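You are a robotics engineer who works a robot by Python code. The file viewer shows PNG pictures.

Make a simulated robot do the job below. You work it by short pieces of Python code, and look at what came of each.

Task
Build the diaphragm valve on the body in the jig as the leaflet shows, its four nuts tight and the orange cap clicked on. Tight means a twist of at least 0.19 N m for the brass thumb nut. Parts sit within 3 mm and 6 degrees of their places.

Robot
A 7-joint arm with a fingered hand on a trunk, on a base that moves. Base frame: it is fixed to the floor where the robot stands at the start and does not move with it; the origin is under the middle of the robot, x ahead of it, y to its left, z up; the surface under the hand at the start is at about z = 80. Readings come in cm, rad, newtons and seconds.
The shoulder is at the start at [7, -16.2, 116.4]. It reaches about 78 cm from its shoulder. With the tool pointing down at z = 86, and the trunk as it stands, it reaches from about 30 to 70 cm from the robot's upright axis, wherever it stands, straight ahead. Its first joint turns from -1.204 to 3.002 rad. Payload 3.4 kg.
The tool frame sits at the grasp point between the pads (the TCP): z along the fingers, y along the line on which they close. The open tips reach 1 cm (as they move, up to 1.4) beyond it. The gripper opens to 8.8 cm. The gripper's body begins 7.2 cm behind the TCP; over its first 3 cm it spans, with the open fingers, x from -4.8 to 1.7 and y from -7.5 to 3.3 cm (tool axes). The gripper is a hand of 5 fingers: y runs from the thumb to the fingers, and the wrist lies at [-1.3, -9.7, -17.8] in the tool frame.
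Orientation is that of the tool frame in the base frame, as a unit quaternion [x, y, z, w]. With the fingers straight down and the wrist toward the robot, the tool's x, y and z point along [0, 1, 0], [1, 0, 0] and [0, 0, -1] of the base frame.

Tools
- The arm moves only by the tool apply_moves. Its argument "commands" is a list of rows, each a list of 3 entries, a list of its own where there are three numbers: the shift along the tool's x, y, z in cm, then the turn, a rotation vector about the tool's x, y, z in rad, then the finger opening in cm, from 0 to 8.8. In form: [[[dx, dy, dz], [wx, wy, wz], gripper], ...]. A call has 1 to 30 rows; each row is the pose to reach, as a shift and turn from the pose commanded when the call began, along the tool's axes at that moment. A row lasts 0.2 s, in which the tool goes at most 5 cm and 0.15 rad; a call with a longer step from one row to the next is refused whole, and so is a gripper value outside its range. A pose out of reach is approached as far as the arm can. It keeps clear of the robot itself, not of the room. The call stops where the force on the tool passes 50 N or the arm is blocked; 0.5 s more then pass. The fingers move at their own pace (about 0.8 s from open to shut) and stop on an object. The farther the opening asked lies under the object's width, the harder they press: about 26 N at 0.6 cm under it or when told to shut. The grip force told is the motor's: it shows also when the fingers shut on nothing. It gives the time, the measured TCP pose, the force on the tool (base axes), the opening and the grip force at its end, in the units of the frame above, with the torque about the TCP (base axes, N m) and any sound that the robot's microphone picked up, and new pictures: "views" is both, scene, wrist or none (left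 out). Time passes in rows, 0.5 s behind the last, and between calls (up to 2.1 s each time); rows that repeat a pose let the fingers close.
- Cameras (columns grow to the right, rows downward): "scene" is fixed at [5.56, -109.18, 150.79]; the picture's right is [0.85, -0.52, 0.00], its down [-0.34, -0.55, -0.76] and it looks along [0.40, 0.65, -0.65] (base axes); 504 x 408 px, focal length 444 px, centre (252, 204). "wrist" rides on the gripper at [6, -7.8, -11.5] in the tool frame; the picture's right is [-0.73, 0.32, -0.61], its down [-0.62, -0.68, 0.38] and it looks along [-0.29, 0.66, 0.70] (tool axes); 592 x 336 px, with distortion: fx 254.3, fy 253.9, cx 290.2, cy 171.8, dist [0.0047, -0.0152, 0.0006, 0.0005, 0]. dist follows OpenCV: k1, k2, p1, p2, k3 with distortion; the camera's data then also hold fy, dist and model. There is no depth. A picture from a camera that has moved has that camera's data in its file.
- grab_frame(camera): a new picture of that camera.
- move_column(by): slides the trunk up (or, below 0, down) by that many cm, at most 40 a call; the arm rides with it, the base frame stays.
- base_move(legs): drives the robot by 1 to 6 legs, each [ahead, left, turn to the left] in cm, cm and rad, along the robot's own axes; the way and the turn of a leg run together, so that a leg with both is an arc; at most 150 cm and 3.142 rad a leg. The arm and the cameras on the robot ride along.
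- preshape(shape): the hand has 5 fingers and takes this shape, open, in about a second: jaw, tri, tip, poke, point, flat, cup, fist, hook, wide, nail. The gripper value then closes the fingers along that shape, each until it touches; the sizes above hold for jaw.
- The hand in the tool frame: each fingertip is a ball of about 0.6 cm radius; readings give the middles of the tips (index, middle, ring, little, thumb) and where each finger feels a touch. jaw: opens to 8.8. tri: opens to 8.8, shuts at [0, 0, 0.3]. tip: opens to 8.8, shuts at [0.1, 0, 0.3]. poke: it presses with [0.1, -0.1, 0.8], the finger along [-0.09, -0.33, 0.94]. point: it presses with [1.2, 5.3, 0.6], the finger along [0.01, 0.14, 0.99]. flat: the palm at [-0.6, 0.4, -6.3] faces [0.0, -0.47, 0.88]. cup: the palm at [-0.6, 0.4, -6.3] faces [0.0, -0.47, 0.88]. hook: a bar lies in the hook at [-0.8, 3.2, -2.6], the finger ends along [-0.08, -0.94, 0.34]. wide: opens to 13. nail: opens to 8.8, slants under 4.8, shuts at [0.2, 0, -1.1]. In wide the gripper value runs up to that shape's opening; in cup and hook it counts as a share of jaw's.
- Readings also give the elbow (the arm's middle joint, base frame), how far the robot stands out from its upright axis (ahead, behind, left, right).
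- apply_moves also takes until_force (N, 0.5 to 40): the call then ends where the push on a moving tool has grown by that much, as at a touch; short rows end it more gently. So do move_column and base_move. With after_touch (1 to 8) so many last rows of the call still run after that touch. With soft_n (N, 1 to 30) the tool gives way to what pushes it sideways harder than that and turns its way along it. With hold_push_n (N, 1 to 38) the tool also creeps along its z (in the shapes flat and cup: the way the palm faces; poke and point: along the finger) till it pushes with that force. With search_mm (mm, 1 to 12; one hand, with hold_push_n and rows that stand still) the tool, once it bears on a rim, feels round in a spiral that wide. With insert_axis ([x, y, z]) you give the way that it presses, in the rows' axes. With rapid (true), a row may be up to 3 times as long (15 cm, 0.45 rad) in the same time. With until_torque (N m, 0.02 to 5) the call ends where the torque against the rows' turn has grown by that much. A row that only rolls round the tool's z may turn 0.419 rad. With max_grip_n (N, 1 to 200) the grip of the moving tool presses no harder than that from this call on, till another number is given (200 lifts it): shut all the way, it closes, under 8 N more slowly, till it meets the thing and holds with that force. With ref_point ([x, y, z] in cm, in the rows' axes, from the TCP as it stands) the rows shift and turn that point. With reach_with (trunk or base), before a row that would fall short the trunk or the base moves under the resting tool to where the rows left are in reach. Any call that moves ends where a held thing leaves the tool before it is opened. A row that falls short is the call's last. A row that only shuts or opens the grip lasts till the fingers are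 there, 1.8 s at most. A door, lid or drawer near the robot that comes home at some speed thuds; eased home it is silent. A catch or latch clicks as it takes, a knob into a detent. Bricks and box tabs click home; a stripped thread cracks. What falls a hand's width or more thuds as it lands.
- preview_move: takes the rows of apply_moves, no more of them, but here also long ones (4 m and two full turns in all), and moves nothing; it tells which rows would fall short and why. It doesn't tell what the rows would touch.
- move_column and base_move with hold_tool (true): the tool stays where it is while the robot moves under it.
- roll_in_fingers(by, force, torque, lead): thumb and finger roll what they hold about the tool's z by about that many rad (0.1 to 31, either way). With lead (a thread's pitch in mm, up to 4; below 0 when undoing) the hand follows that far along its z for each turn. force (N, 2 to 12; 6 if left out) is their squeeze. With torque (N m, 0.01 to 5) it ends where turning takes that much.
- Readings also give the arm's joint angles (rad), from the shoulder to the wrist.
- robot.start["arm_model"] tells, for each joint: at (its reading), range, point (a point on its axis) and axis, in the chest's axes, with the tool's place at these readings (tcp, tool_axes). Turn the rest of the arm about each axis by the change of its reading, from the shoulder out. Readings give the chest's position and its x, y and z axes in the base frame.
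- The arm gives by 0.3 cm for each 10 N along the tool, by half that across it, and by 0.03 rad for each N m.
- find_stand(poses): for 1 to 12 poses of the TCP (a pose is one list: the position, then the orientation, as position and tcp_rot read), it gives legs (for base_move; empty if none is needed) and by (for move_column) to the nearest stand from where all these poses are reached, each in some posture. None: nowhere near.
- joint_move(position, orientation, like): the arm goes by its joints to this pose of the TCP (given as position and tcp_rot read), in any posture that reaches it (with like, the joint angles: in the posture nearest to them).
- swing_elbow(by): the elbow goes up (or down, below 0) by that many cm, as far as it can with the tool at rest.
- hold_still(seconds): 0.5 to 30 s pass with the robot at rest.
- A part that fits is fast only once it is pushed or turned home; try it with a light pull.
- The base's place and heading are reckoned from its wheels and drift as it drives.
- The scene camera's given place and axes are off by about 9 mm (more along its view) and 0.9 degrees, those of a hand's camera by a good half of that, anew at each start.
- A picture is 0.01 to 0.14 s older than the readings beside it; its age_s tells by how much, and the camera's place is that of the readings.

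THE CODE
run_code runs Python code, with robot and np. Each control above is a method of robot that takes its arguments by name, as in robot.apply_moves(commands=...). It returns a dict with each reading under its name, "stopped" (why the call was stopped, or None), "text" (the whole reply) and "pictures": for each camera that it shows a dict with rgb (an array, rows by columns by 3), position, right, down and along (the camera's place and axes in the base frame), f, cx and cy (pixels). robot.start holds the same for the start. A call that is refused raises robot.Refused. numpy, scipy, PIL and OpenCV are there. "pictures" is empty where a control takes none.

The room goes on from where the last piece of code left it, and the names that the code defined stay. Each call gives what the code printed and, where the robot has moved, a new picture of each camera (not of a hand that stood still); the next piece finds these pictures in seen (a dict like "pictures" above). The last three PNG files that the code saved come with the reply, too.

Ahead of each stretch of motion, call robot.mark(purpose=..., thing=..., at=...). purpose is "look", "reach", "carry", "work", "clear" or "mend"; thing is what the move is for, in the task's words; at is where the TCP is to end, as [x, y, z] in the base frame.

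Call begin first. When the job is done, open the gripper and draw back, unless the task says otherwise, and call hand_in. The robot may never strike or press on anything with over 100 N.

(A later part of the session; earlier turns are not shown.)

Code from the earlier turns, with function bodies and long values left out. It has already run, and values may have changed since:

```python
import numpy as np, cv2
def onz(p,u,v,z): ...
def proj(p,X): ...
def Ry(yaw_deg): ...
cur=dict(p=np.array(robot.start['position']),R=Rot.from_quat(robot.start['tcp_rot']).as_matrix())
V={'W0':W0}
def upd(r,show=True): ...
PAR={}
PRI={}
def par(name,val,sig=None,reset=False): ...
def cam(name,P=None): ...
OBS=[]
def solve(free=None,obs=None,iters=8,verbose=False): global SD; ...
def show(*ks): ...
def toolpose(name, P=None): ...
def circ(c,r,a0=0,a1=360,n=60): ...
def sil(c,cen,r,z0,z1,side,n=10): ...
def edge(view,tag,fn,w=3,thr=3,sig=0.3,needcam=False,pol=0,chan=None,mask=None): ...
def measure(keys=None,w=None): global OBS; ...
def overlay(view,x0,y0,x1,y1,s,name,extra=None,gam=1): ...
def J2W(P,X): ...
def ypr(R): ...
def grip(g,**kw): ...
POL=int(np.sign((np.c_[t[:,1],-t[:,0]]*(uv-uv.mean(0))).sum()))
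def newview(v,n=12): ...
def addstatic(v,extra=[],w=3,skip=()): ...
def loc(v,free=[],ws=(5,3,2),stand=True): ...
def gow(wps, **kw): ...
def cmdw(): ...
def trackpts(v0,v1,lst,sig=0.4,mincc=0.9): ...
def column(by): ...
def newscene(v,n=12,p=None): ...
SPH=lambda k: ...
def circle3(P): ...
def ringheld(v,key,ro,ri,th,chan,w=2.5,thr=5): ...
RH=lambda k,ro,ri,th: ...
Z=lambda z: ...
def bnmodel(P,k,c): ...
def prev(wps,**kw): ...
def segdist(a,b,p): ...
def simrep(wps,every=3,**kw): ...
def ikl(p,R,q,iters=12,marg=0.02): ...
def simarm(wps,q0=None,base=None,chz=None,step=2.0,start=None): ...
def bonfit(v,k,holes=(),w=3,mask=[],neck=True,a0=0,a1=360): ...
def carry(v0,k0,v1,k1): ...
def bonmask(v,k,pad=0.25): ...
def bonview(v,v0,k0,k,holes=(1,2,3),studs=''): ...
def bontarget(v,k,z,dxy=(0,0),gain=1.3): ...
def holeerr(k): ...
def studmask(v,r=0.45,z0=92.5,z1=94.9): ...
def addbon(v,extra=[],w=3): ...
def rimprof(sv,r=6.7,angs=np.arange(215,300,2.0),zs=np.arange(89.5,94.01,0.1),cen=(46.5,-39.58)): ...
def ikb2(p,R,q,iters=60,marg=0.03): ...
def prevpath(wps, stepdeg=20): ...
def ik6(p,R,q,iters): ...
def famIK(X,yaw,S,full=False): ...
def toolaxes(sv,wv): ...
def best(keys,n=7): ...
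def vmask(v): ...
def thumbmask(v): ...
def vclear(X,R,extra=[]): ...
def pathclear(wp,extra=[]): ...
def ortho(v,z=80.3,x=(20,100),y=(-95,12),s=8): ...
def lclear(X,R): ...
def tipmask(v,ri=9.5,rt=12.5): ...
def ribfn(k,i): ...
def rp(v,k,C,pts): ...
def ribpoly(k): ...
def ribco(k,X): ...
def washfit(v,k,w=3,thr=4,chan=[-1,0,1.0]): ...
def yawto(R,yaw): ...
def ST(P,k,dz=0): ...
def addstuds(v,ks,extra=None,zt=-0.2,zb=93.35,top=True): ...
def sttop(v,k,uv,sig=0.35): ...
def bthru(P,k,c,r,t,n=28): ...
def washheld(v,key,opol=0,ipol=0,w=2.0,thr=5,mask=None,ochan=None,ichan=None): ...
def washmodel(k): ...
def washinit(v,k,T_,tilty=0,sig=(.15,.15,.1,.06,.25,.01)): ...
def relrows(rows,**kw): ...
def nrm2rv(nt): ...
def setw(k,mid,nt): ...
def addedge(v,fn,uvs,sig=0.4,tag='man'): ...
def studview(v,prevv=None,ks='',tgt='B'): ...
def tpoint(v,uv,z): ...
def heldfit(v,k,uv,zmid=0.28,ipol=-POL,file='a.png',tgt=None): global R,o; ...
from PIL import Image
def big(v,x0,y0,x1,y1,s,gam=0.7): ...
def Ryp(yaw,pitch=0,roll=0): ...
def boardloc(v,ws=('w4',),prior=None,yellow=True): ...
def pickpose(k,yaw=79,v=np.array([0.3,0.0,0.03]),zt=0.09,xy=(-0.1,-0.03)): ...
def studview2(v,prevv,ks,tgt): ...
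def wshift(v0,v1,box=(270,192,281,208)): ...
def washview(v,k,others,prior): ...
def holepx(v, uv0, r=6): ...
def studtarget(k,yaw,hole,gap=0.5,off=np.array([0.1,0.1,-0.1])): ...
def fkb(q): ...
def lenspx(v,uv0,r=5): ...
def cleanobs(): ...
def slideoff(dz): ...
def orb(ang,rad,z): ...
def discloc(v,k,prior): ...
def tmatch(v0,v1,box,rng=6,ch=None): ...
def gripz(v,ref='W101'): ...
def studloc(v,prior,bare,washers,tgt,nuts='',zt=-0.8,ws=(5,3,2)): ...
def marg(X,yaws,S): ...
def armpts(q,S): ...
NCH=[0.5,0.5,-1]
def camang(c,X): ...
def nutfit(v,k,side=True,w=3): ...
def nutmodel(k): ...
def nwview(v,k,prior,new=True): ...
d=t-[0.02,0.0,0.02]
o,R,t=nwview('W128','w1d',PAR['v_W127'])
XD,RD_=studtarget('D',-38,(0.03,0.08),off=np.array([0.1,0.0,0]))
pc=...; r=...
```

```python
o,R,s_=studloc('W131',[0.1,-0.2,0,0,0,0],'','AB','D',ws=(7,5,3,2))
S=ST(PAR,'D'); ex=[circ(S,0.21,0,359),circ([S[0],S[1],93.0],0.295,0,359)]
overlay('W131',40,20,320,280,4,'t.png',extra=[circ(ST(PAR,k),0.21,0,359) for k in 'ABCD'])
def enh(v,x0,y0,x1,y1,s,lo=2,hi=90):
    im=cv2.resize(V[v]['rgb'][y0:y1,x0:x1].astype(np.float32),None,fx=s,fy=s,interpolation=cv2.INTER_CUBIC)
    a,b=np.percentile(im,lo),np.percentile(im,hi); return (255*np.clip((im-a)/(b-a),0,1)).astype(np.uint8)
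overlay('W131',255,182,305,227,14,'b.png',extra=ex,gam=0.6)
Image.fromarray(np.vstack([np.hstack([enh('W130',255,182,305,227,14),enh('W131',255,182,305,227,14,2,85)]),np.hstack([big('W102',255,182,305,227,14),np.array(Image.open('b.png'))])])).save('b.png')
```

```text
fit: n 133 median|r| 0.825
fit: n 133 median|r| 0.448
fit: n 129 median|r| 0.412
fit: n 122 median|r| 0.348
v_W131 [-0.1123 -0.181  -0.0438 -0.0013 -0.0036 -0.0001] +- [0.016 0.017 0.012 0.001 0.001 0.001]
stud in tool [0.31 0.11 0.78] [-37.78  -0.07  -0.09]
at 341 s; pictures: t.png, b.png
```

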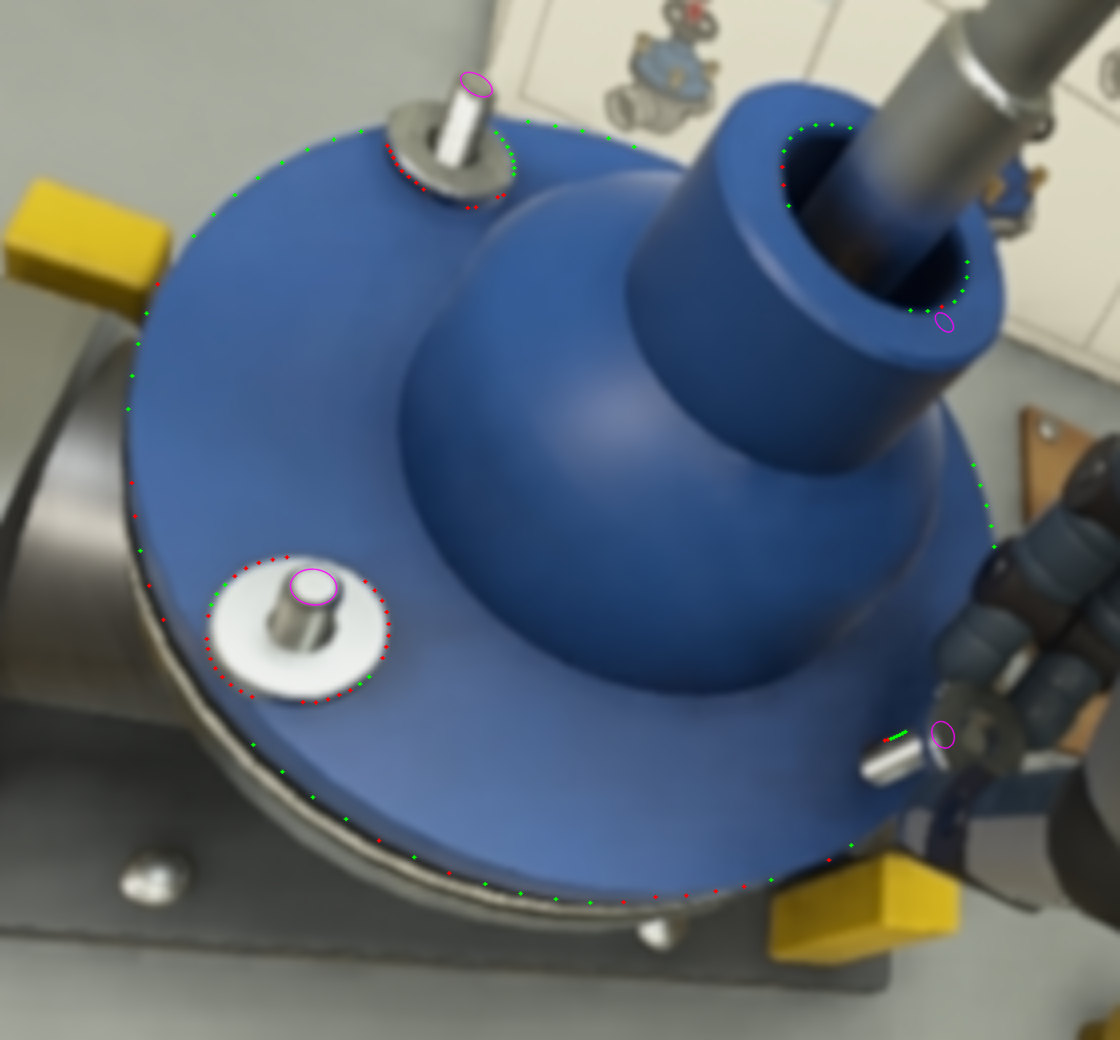

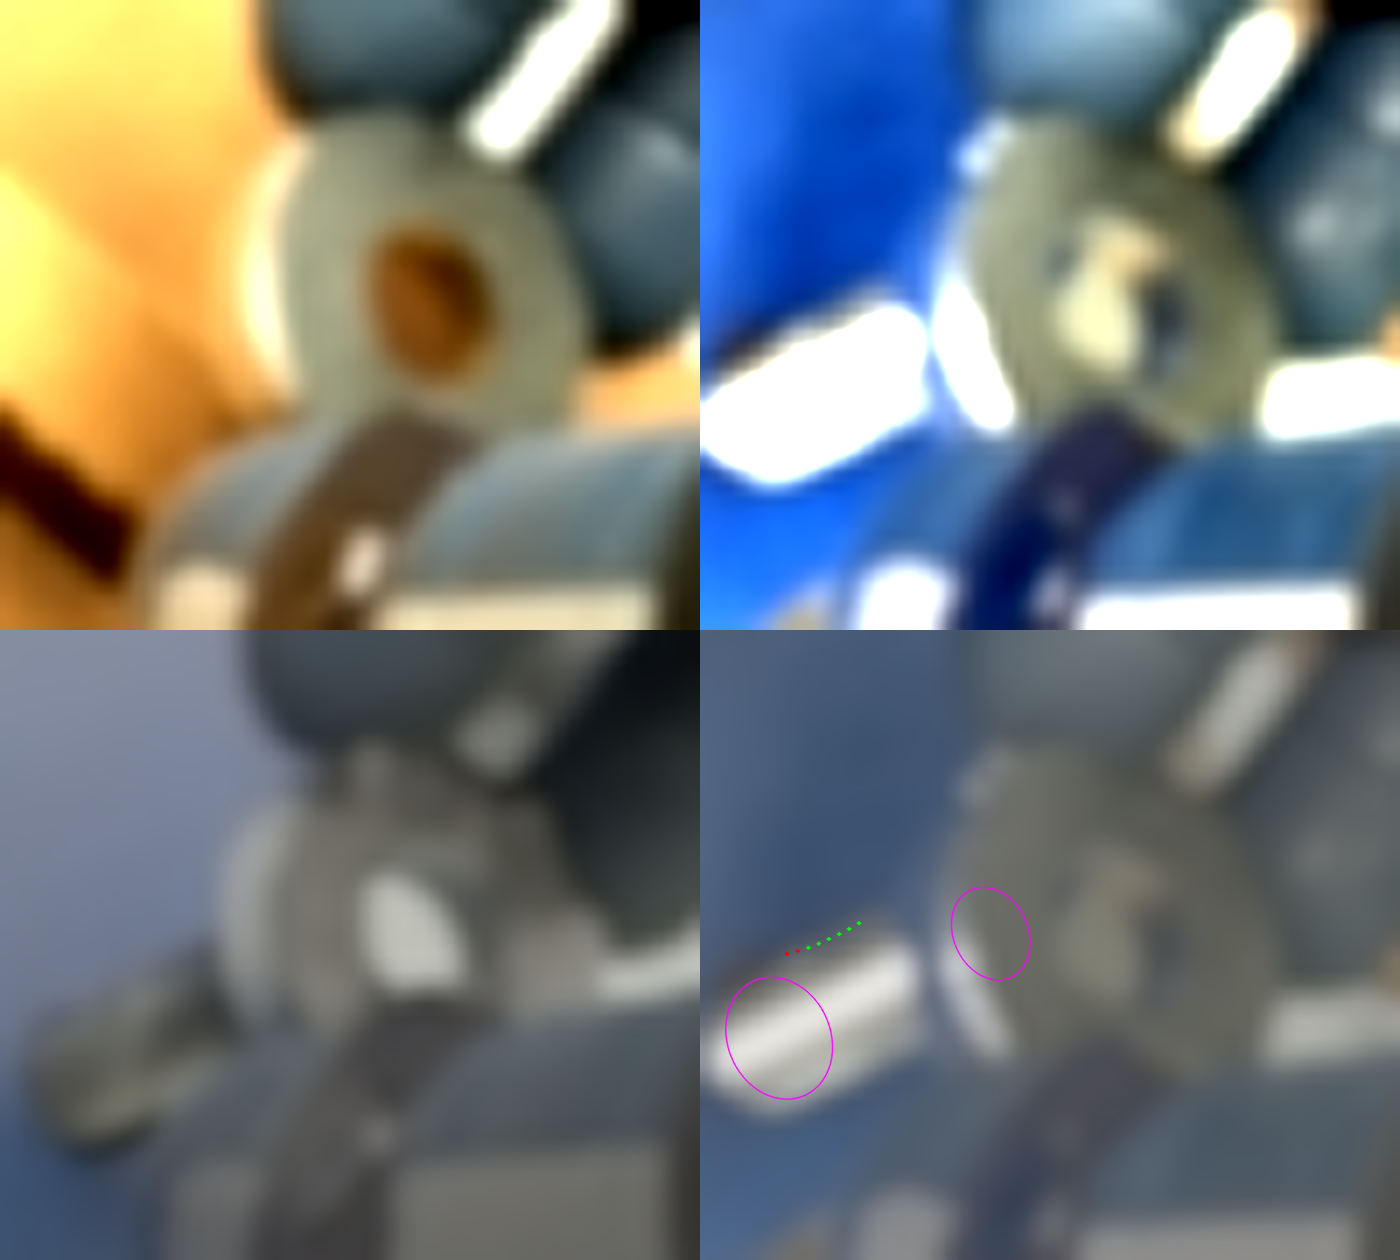

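```python
newscene('S131',64)
c=cam('S131'); uv=proj(c,S[None])[0]; print(uv); x0,y0=int(uv[0])-15,int(uv[1])-18
def washat(v,top):
    o,R=toolpose(v); return [circ([0,0,z],r_,0,359)@R.T+o+R@np.array(top) for z in (0,0.38) for r_ in PAR['wad']]
top=tpoint('W131',(284.5,202.9),0.0); print(top,tpoint('W102',(285.6,202.8),0.1))
overlay('S131',x0,y0,x0+30,y0+30,22,'t.png',extra=ex+washat('W131',top),gam=0.7)
Image.fromarray(np.hstack([big('S131',x0,y0,x0+30,y0+30,22),np.array(Image.open('t.png'))])).save('a.png')
for v in ('W129',):
    PRI['v_'+v]=(PAR['v_W128'].copy(),np.array([.1,.1,.15,.001,.001,.001])); PAR['v_'+v][:]=PRI['v_'+v][0]
    pts=[(lambda P,k=k,i=i:ribpoly(k)[i][None],6) for k in (1,2) for i in (0,1,2,3)]+[(lambda P:P['n1'][None]-[0,0,2.4],14),(lambda P:J2W(P,[[4.74,-8.9,86.8]]),10),(lambda P:P['n2'][None]+[1.2,0,0],12),(lambda P:P['brass'][None]-[0,0,0.5],12)]
    trackpts('W128',v,pts,sig=0.15,mincc=0.95); print(sum(ob['view']==v for ob in OBS)); solve(free=['v_'+v]); o,R=toolpose(v); print(o,(R.T@(PAR['w1d']-o)).round(2))
ims=[]
for v,tp in (('W102',tpoint('W102',(285.6,202.8),0.1)),('W131',top)):
    overlay(v,262,182,308,227,15,'t.png',extra=washat(v,tp),gam=0.6); ims.append(np.array(Image.open('t.png')))
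Image.fromarray(np.hstack(ims)).save('t.png')
```

```text
[234.26449897 174.94058017]
[ 0.11946631 -0.01236512  0.        ] [0.0109099  0.11490016 0.1       ]
9
fit: n 18 median|r| 0.075
[ 48.92380381 -61.5576409   82.13605401] [ 0.11  0.03 -0.03]
at 341 s; pictures: a.png, t.png
```

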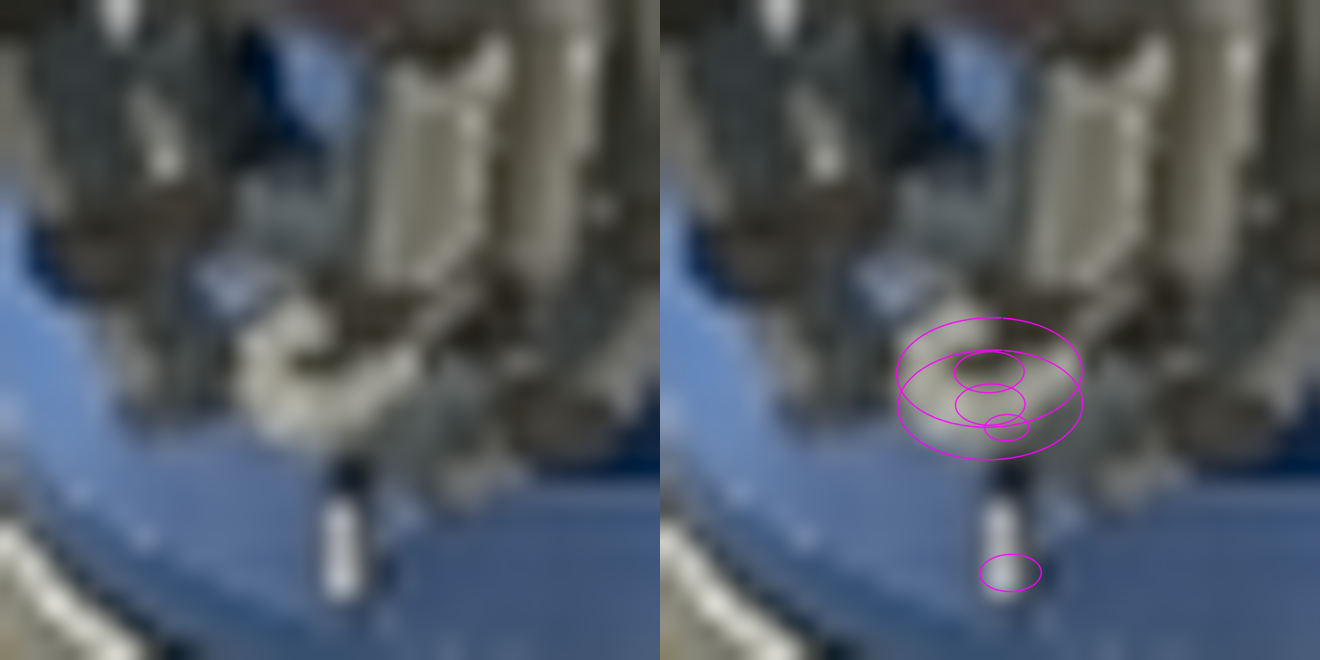

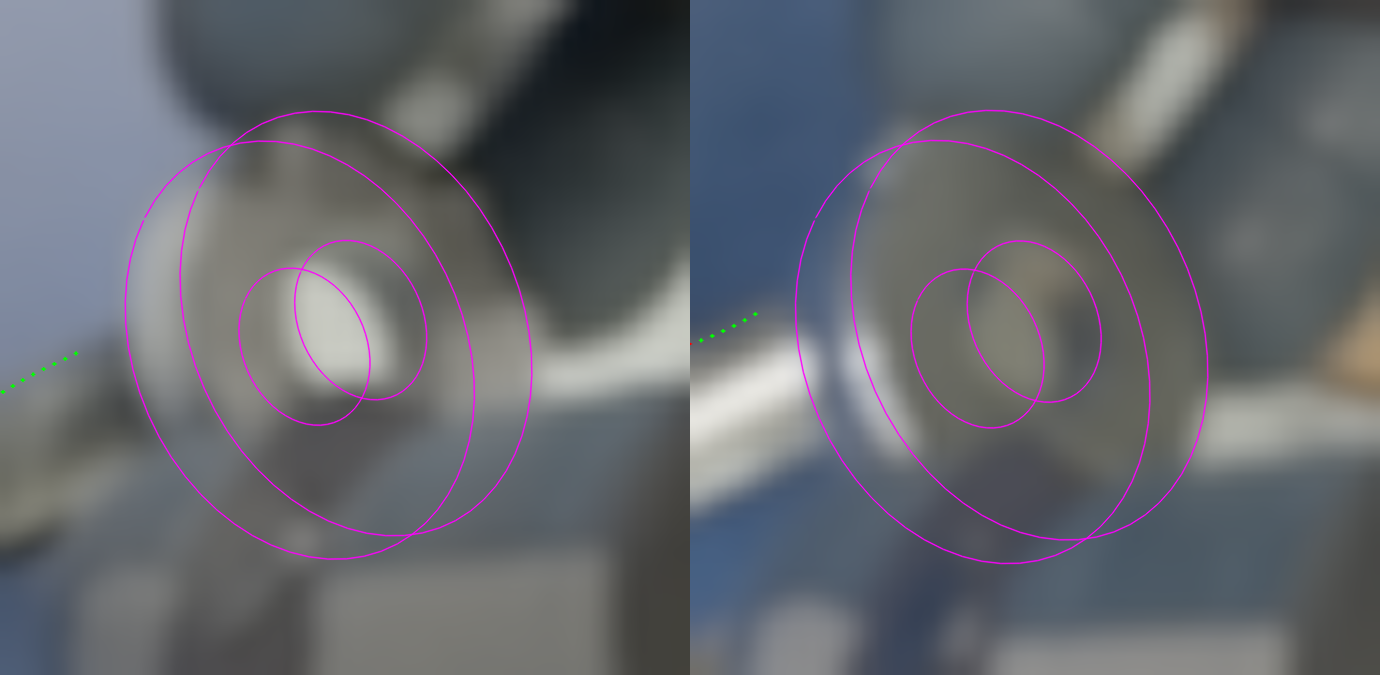

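```python
HOLE=np.array([0.05,-0.01])
r=relrows([[[0.18,0.08,0.06],[0,0,0],0],[[0.26,0.12,0.2],[0,0,0],0]])
newview('W132',48); o,R,s_=studloc('W132',PAR['v_W131'],'','AB','D',zt=-1.0,ws=(7,5,3,2)); print('miss',(s_[:2]-HOLE).round(2))
overlay('W132',255,182,305,227,14,'t.png',extra=ex,gam=0.6)
Image.fromarray(np.vstack([np.hstack([enh('W131',255,182,305,227,14,2,85),enh('W132',255,182,305,227,14,2,85)]),np.hstack([big('W131',255,182,305,227,14,0.6),np.array(Image.open('t.png'))])])).save('t.png')
```

```text
t 341.9 p [41.43, -43.06, 95.32] ypr [-37.54   0.15  -0.05] F [-0.3, 0.5, -0.5] M [0.01, 0.01, -0.01] g 1.36 1.3 stop None
    touch : [[0.37, 0.78, 0.3], [-0.41, 0.79, 0.28], None, None, [-0.14, -0.84, 0.24]]
    joints allow a turn about the tool's z of : [1.047, -3.316]
fit: n 132 median|r| 0.505
fit: n 131 median|r| 0.468
fit: n 127 median|r| 0.436
fit: n 114 median|r| 0.281
v_W132 [-0.0997 -0.0937 -0.0222 -0.0031 -0.0024  0.0007] +- [0.015 0.016 0.012 0.001 0.001 0.001]
stud in tool [0.1  0.04 0.59] [-37.77  -0.1   -0.06]
miss [0.05 0.05]
at 342 s; pictures: scene, wrist, t.png
```

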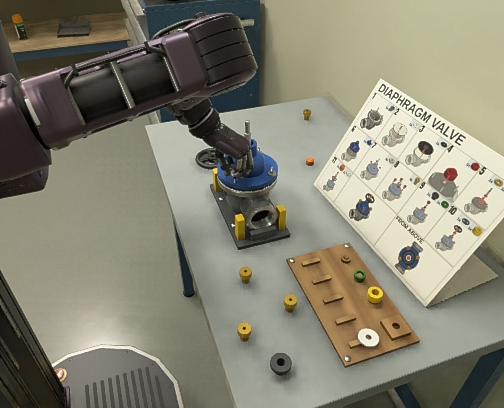

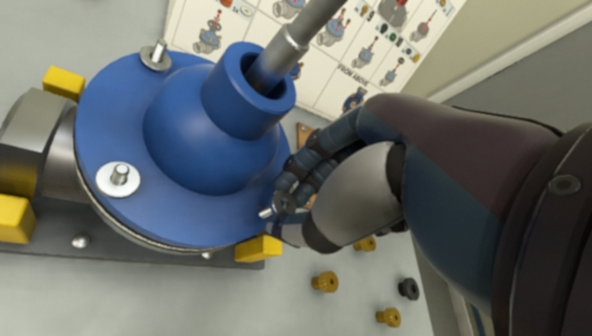

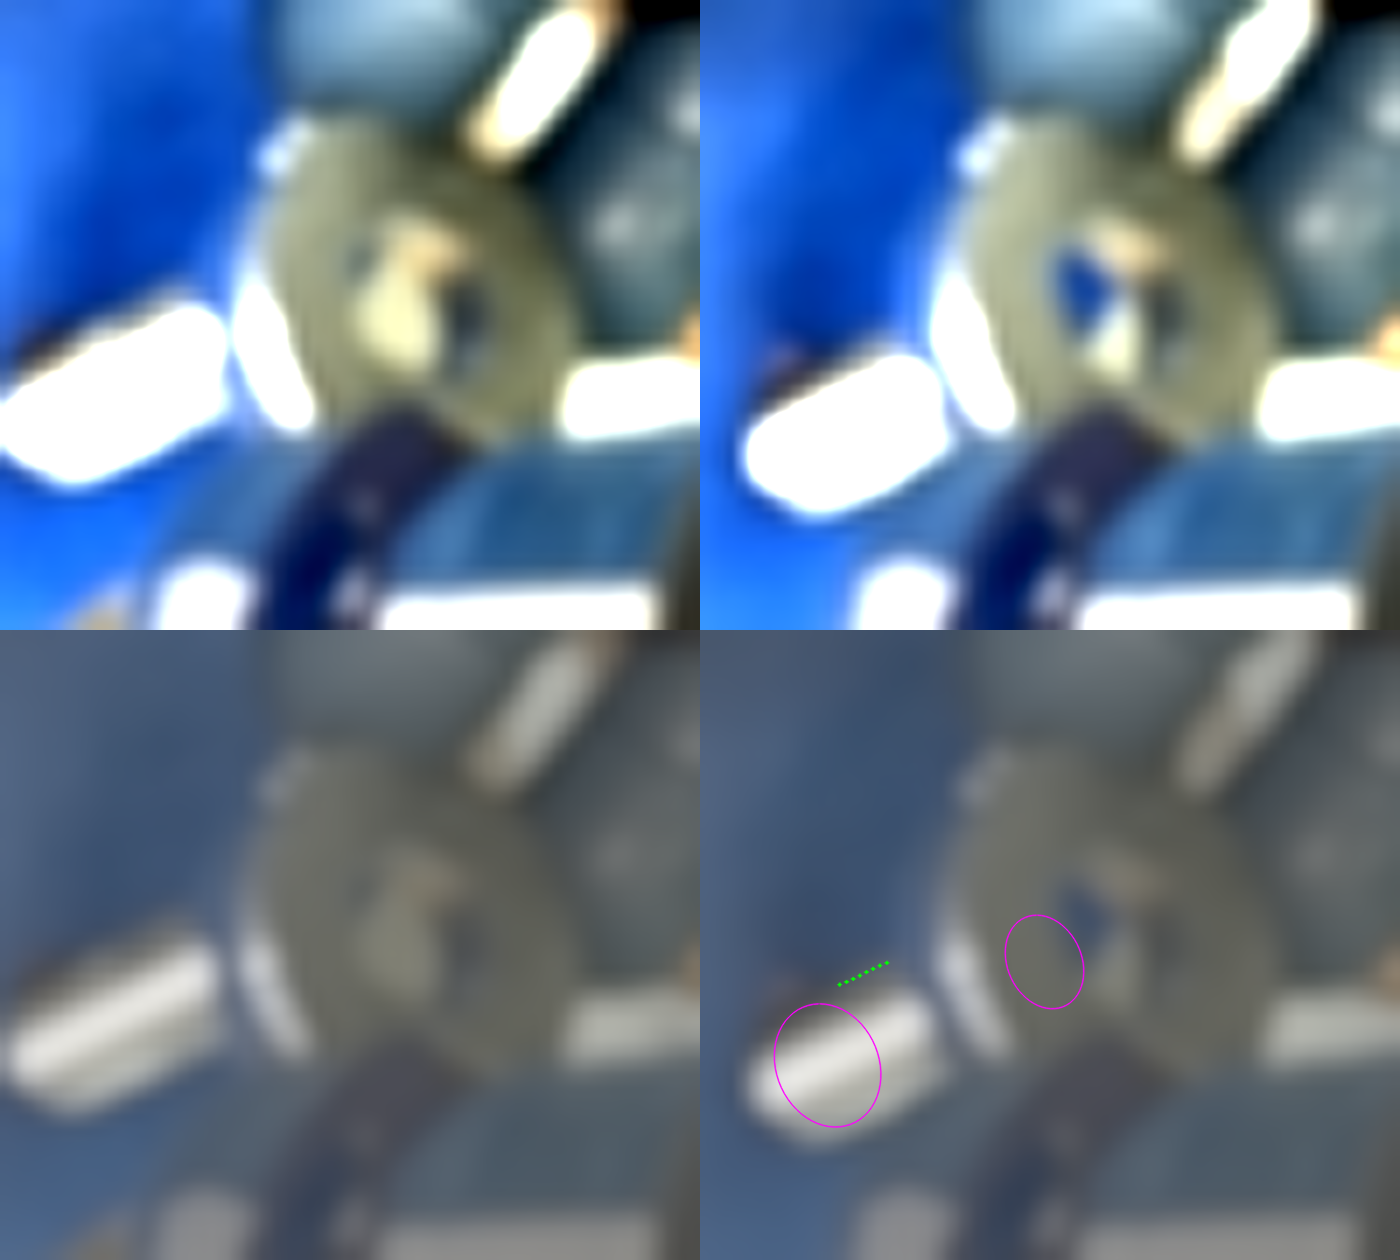

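```python
r=relrows([[[0.035,0.03,0.12],[0,0,0],0],[[0.035,0.03,0.25],[0,0,0],0],[[0.035,0.03,0.35],[0,0,0],0]])
newview('W133',48); o,R,s_=studloc('W133',PAR['v_W132'],'','AB','D',zt=-1.2,ws=(7,5,3,2)); print('miss',(s_[:2]-HOLE).round(2),tmatch('W132','W133',(273,188,298,199),4),tmatch('W132','W133',(289,198,300,211),4))
overlay('W133',255,182,305,227,14,'t.png',extra=ex,gam=0.6)
Image.fromarray(np.vstack([np.hstack([enh('W132',255,182,305,227,14,2,85),enh('W133',255,182,305,227,14,2,85)]),np.hstack([big('W132',255,182,305,227,14,0.6),np.array(Image.open('t.png'))])])).save('t.png')
```

```text
t 342.7 p [41.49, -42.93, 95.05] ypr [-37.54   0.15  -0.05] F [-0.5, 0.0, -0.7] M [-0.02, 0.03, 0.05] g 1.36 1.5 stop None
    touch : [[0.39, 0.78, 0.27], [-0.38, 0.72, 0.3], None, None, [-0.16, -0.87, 0.24]]
    joints allow a turn about the tool's z of : [1.047, -3.316]
fit: n 133 median|r| 0.502
fit: n 132 median|r| 0.404
fit: n 125 median|r| 0.359
fit: n 116 median|r| 0.304
v_W133 [-0.1069 -0.0842 -0.1371 -0.001  -0.0036  0.0013] +- [0.015 0.016 0.011 0.001 0.001 0.001]
stud in tool [ 0.05 -0.04  0.3 ] [-37.74  -0.15  -0.1 ]
miss [-0.   -0.03] (array([ 2.3, -2.1]), 0.77) (array([0., 0.]), 1.0)
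at 343 s; pictures: scene, wrist, t.png
```

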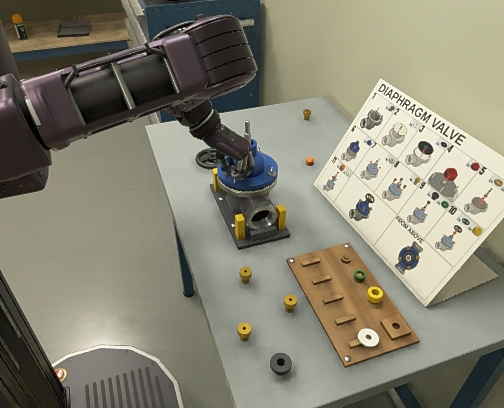

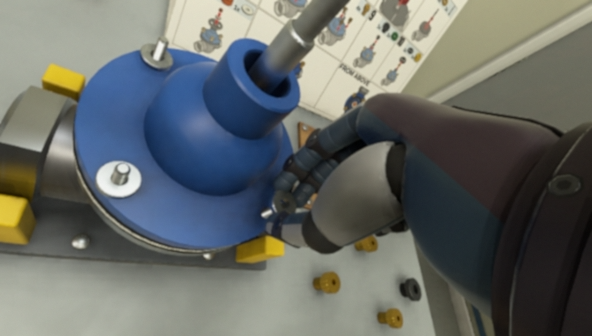

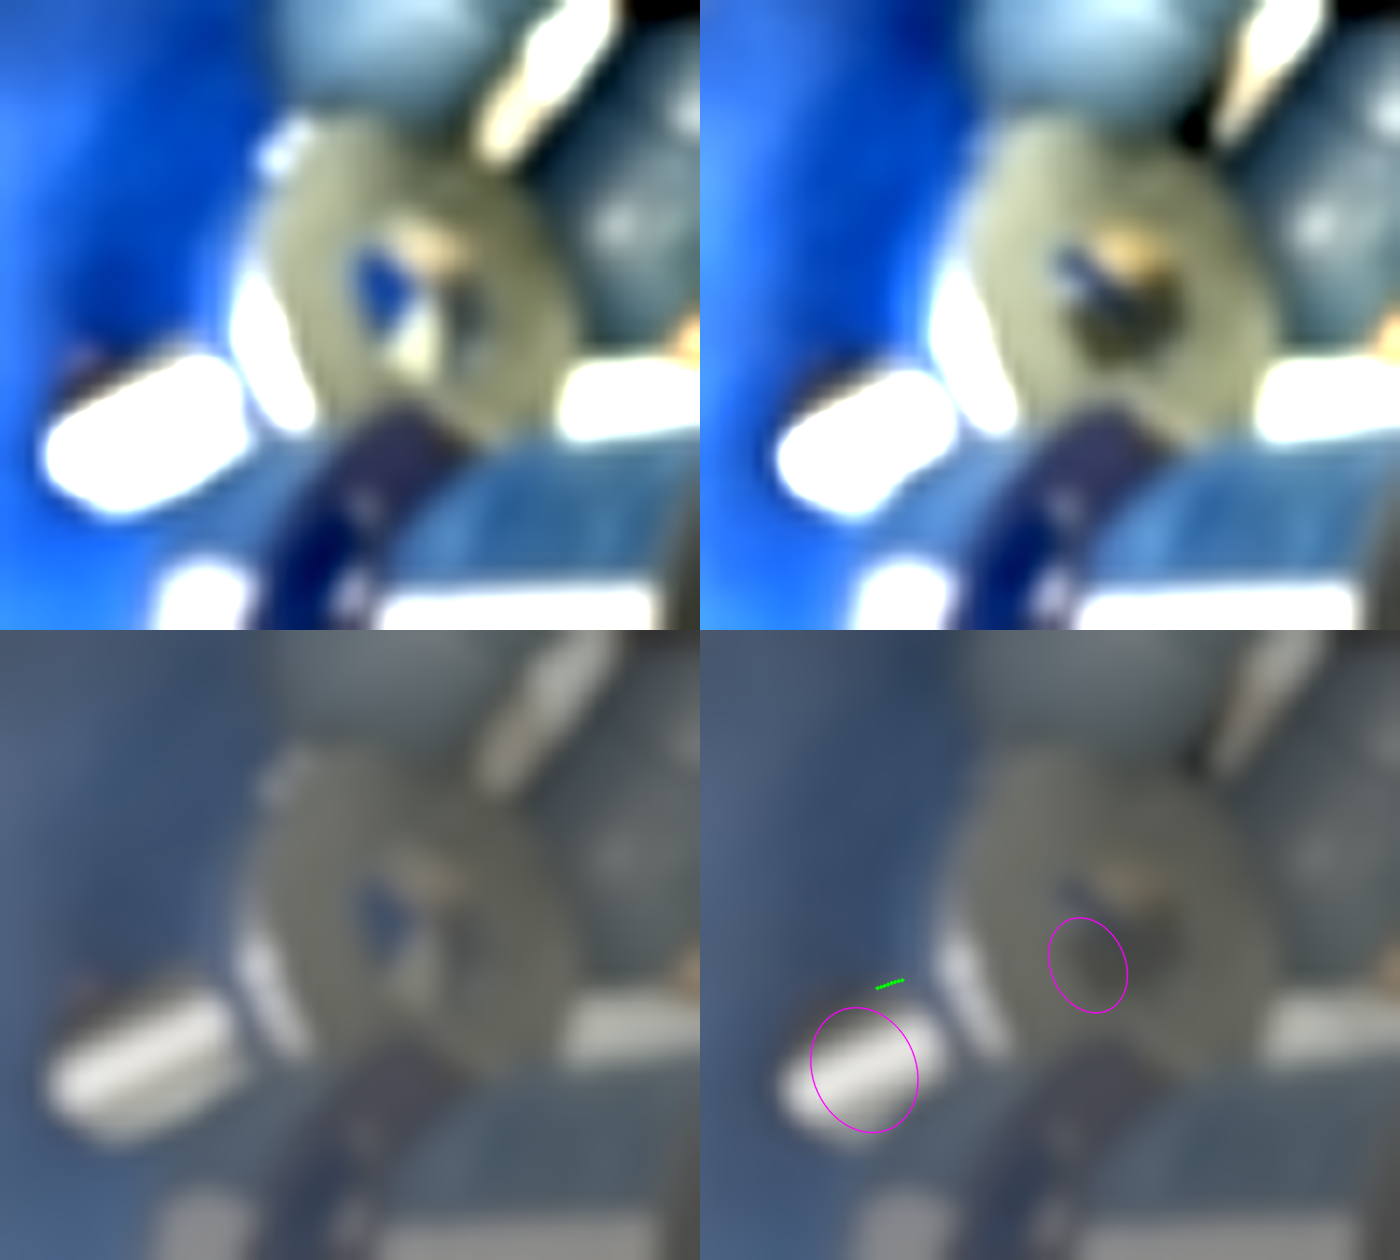

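```python
r=relrows([[[-0.01,-0.03,0.12],[0,0,0],0],[[-0.01,-0.03,0.26],[0,0,0],0]])
newview('W134',48); o,R,s_=studloc('W134',PAR['v_W133'],'','AB','D',zt=-1.3,ws=(7,5,3,2)); m_=tmatch('W133','W134',(289,198,300,211),4); print('miss',(s_[:2]-HOLE).round(2),m_)
Image.fromarray(np.hstack([enh('W133',255,182,305,227,14,2,85),enh('W134',255,182,305,227,14,2,85)])).save('a.png')
```

```text
t 343.4 p [41.56, -42.81, 94.71] ypr [-37.54   0.     0.  ] F [1.0, -1.6, 0.3] M [-0.02, -0.01, -0.01] g 1.3 1.8 stop None
    touch : [[0.35, 0.8, 0.28], [-0.35, 0.77, 0.34], None, None, [-0.08, -0.88, 0.22]]
    joints allow a turn about the tool's z of : [1.047, -3.316]
fit: n 122 median|r| 0.451
fit: n 124 median|r| 0.378
fit: n 121 median|r| 0.363
fit: n 110 median|r| 0.298
v_W134 [-0.0256 -0.0833 -0.1219 -0.001  -0.0047  0.0014] +- [0.015 0.016 0.011 0.001 0.001 0.001]
stud in tool [ 0.02 -0.    0.02] [-37.71  -0.11  -0.07]
miss [-0.03  0.01] (array([ 1. , -0.1]), 1.0)
at 343 s; pictures: scene, wrist, a.png
```

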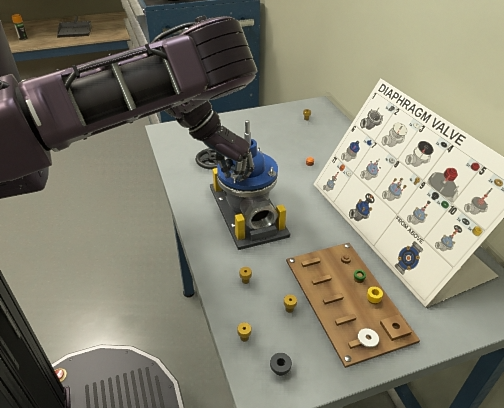

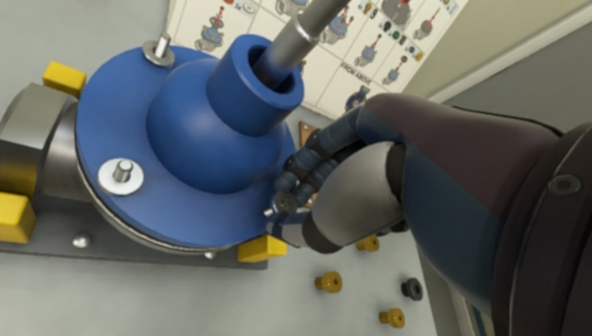

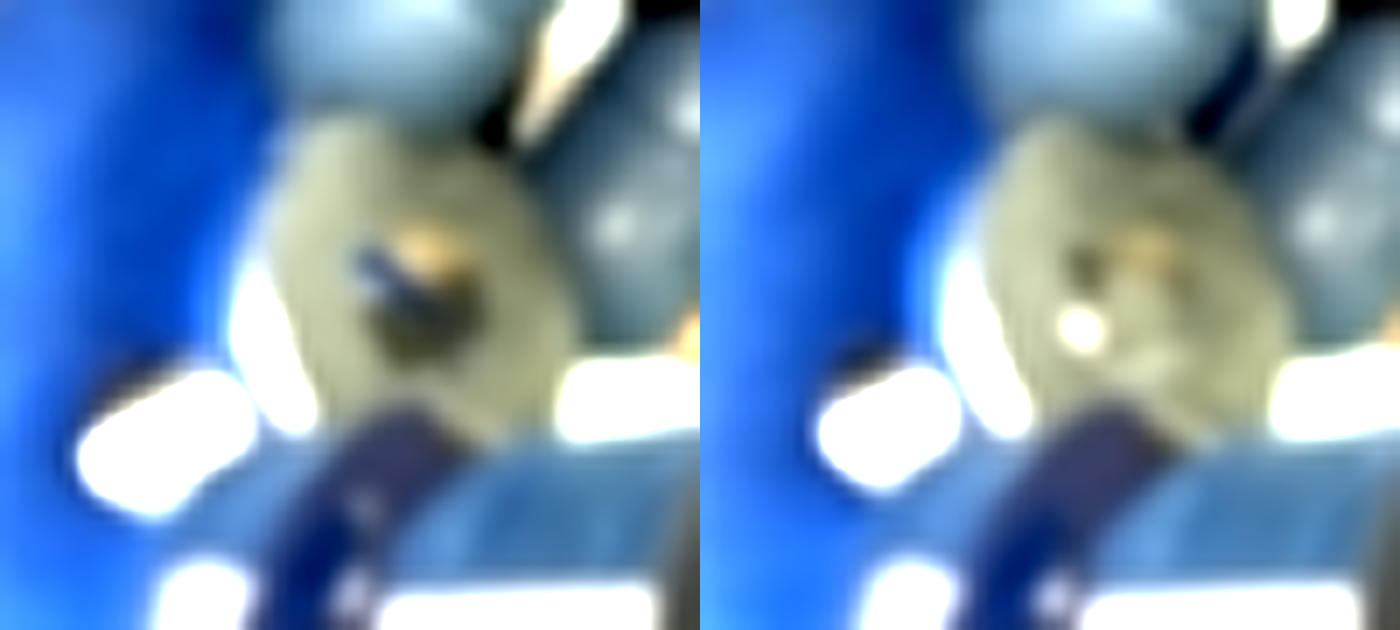

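```python
r=relrows([[[-0.02,0,0.25],[0,0,0],0],[[-0.02,0,0.5],[0,0,0],0],[[-0.02,0,0.62],[0,0,0],0]])
X=cmdw()[0]; robot.mark(purpose='clear',thing='washer',at=[float(X[0]),float(X[1]),float(X[2]+3)])
r=grip(2.8)
newview('W135',12)
Image.fromarray(big('W135',240,170,320,240,10)).save('a.png')
pc=cmdw()[0]
for yaw in (-38,-25,-10):
    Rn_=Ry(yaw); Xn=PAR['n1']-Rn_@np.array([0.1,0,-0.18])
    wp=[(pc+[-0.1,-0.1,2.8],RD_,3.2),(np.array([37.5,-48,97.]),Ry((yaw-38)/2),5),(Xn+[0,0.5,7],Rn_,7.5),(Xn+[0,0,4.5],Rn_,8)]
    print(yaw); pathclear(wp); print(prev(wp+[(Xn,Rn_,3)])[:500].split('fingertips')[0])
```

```text
t 344.4 p [41.43, -42.85, 94.1] ypr [-37.54   0.     0.  ] F [0.3, -0.2, -0.7] M [-0.04, 0.03, 0.01] g 1.3 1.4 stop None
    touch : [[0.4, 0.8, 0.29], [-0.46, 0.87, 0.34], None, None, [-0.12, -0.8, 0.16]]
    joints allow a turn about the tool's z of : [1.047, -3.316]
t 345.5 p [41.39, -42.82, 94.09] ypr [-37.54   0.15  -0.05] F [0.7, -0.5, -0.1] M [-0.02, -0.01, -0.04] g 2.75 0.1 stop None
    mean force : [-0.01, -0.26, -0.02]
    joints allow a turn about the tool's z of : [1.047, -3.316]
-38
clear [(0.8, 5), (2.4, 5), (6.5, 5), (9.5, 18)] elbow 34.7 fore 15.9
every row is in reach

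-25
clear [(0.8, 5), (2.4, 5), (6.4, 5), (11.4, 18)] elbow 34.7 fore 15.9
every row is in reach

-10
clear [(0.8, 5), (2.4, 5), (6.3, 5), (11.9, 7)] elbow 34.7 fore 15.9
every row is in reach
at 346 s; pictures: scene, wrist, a.png
```

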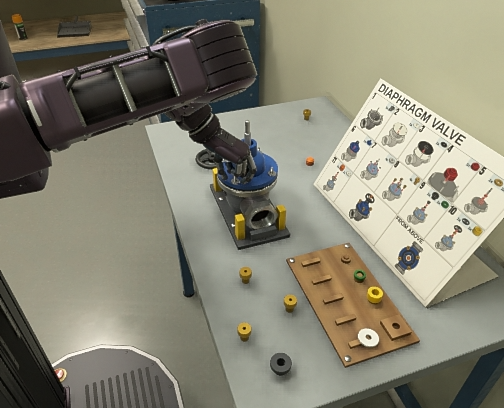

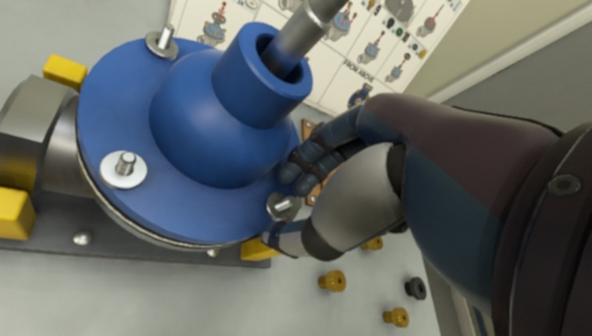

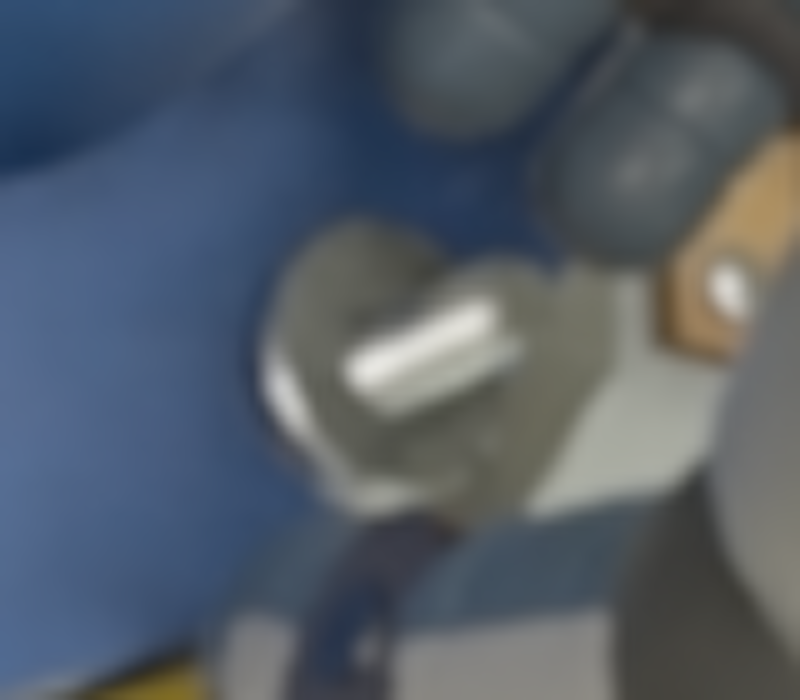

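```python
Rn_=Ry(-38); OFFQ=np.array([-0.1,-0.15,-0.1])
Xn=PAR['n1']-Rn_@np.array([0.1,0,-0.18])-OFFQ
wp=[(pc+[-0.1,-0.1,2.8],RD_,3.2),(np.array([37.5,-48,97.]),Rn_,5),(Xn+[0,0.5,7],Rn_,7.5),(Xn+[0,0,4.0],Rn_,8)]
robot.mark(purpose='reach',thing='brass thumb nut',at=[float(x) for x in Xn])
r=gow(wp,v=3.6)
r=upd(robot.preshape(shape='tip')); cur['g']=r['grip_width']
r=gow([(Xn+[0,0,2.2],Rn_,5.5),(Xn+[0,0,1.2],Rn_,4.2)],v=1.6)
print(r['fingertips'])
v='W136'; newview(v,24)
overlay(v,200,130,400,300,5,'a.png',extra=nutmodel('n1'))
```

```text
t 347.7 p [35.13, -58.21, 87.17] ypr [-37.54   0.15  -0.05] F [-0.5, 0.2, 0.0] M [0.01, -0.01, -0.05] g 8.09 0.0 stop None
    joints allow a turn about the tool's z of : [0.698, -1.571]
t 348.6 p [35.2, -58.14, 87.2] ypr [-37.54   0.15  -0.05] F [0.6, 0.4, -0.2] M [0.02, 0.01, -0.01] g 7.8 0.1 stop None
t 350.1 p [35.29, -58.25, 84.28] ypr [-37.38   0.15  -0.05] F [0.2, 0.5, -0.1] M [-0.04, -0.02, 0.0] g 4.43 0.2 stop None
    joints allow a turn about the tool's z of : [0.698, -6.283]
[[0.01, 2.71, 0.24], [-0.83, -0.29, -4.0], [-2.12, -0.59, -4.74], [-2.95, -0.72, -5.13], [-0.02, -2.94, 0.27]]
at 350 s; pictures: scene, wrist, a.png
```

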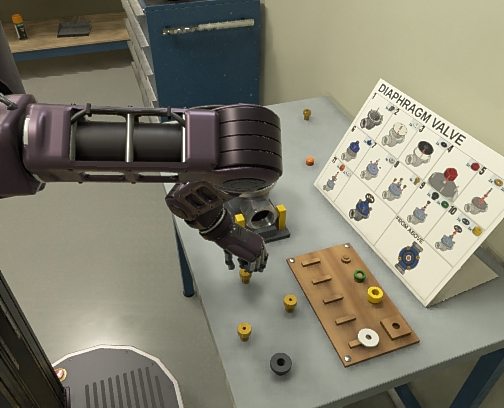

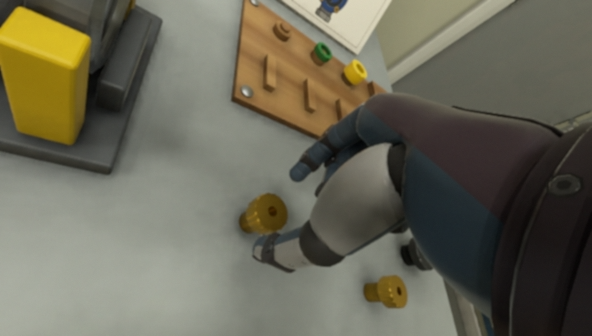

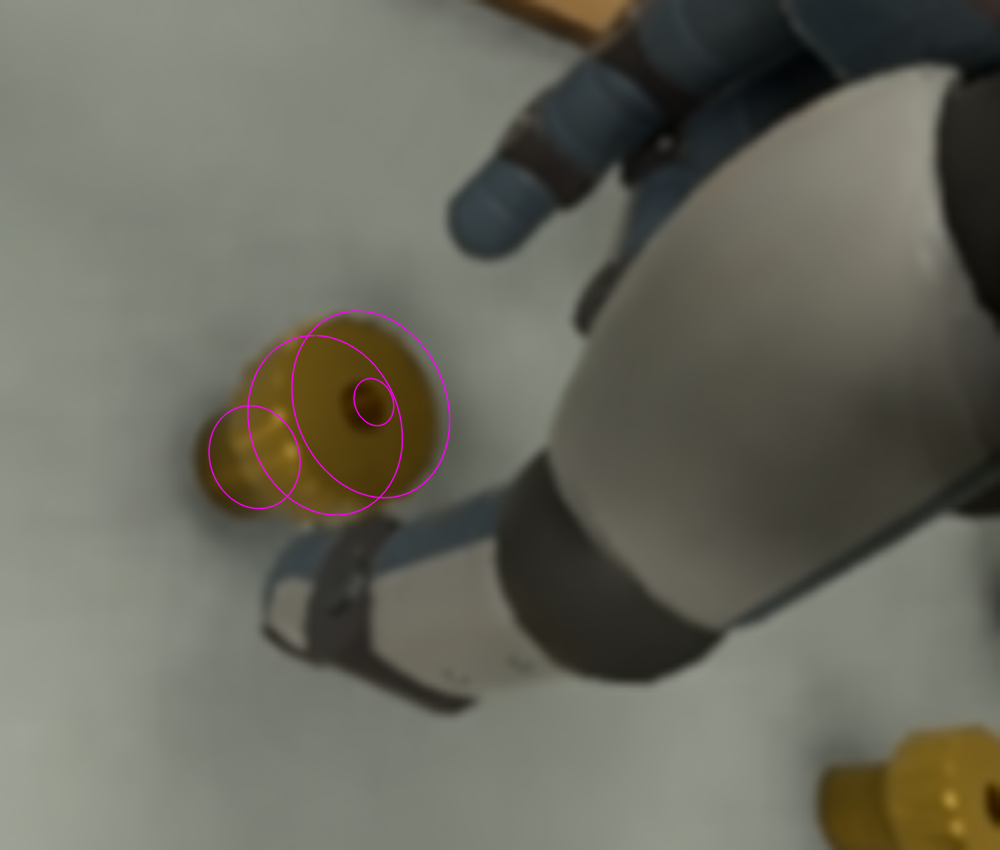

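```python
def nutsil(v,k,w=3,posfn=None):
    c=cam(v); a=camang(c,PAR[k][:3])
    top=(lambda P:P[k][:3]) if posfn is None else posfn
    edge(v,k+'_i',lambda P:circ(top(P),P['nd'][1],n=20),w=w,thr=4,chan=[.3,.7,0],pol=POL)
    edge(v,k+'_f',lambda P:circ(top(P),P['nd'][0]+0.02,a+100,a+260,24),w=w,thr=6,chan=NCH,pol=-POL)
    edge(v,k+'_b',lambda P:circ(top(P)-[0,0,P['nd'][4]],P['nd'][3],a-70,a+70,14),w=w,thr=3,chan=[0,0,1],pol=POL)
    for sd in (1,-1):
        edge(v,k+'_hs%d'%sd,(lambda P,c,sd=sd:sil(c,top(P),P['nd'][0]+0.03,top(P)[2]-1.0,top(P)[2]-0.05,sd,6)),needcam=True,w=w,thr=6,chan=NCH,pol=0)
def ringsil(v,k,ro,th,chan,w=3):
    edge(v,k+'_sil',lambda P,c:circ(P[k][:3],ro,camang(c,P[k][:3])+100,camang(c,P[k][:3])+260,16),needcam=True,w=w,thr=8,chan=chan,pol=-POL)
print(PAR['yellowd'],PAR['greend'])
PRI['v_'+v]=(np.array([0,-0.1,0,0,0,0.]),np.array([.2,.2,.15,.003,.003,.002])); PAR['v_'+v][:]=PRI['v_'+v][0]
nutsil(v,'n1'); addstatic(v,[],skip=('plate',)); ringsil(v,'yellow',PAR['yellowd'][0],1,[.5,.5,-1]); ringsil(v,'green',PAR['greend'][0],1,[-1,1,0])
loc(v,stand=False,ws=(6,4,2))
o,R=toolpose(v); t=R.T@(PAR['n1']-o); print(t.round(2),ypr(R))
X3=onz(cam(v),399,291,83.24); par('n3',X3,[.4,.4,.02],reset=True); nutsil(v,'n3')
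for w in (4,3,2): measure(lambda k:k[1].startswith('n3_'),w=w); solve(free=['n3'])
show('n3')
overlay(v,0,0,440,336,3,'a.png',extra=nutmodel('n1')+nutmodel('n3')+[ribpoly(k) for k in (1,2,3)])
```

```text
[1.39956174 0.72364393] [1.17356439 0.68223679]
fit: n 105 median|r| 0.304
fit: n 104 median|r| 0.317
fit: n 103 median|r| 0.244
v_W136 [ 0.1503 -0.1051  0.134  -0.0036  0.0107  0.0037] +- [0.02  0.019 0.008 0.001 0.001 0.001]
[ 0.1  -0.19  1.3 ] [-37.4    0.48  -0.66]
fit: n 70 median|r| 0.312
fit: n 70 median|r| 0.352
fit: n 70 median|r| 0.352
n3 [ 28.321 -69.659  83.242] +- [0.008 0.032 0.018]
at 350 s; pictures: a.png
```

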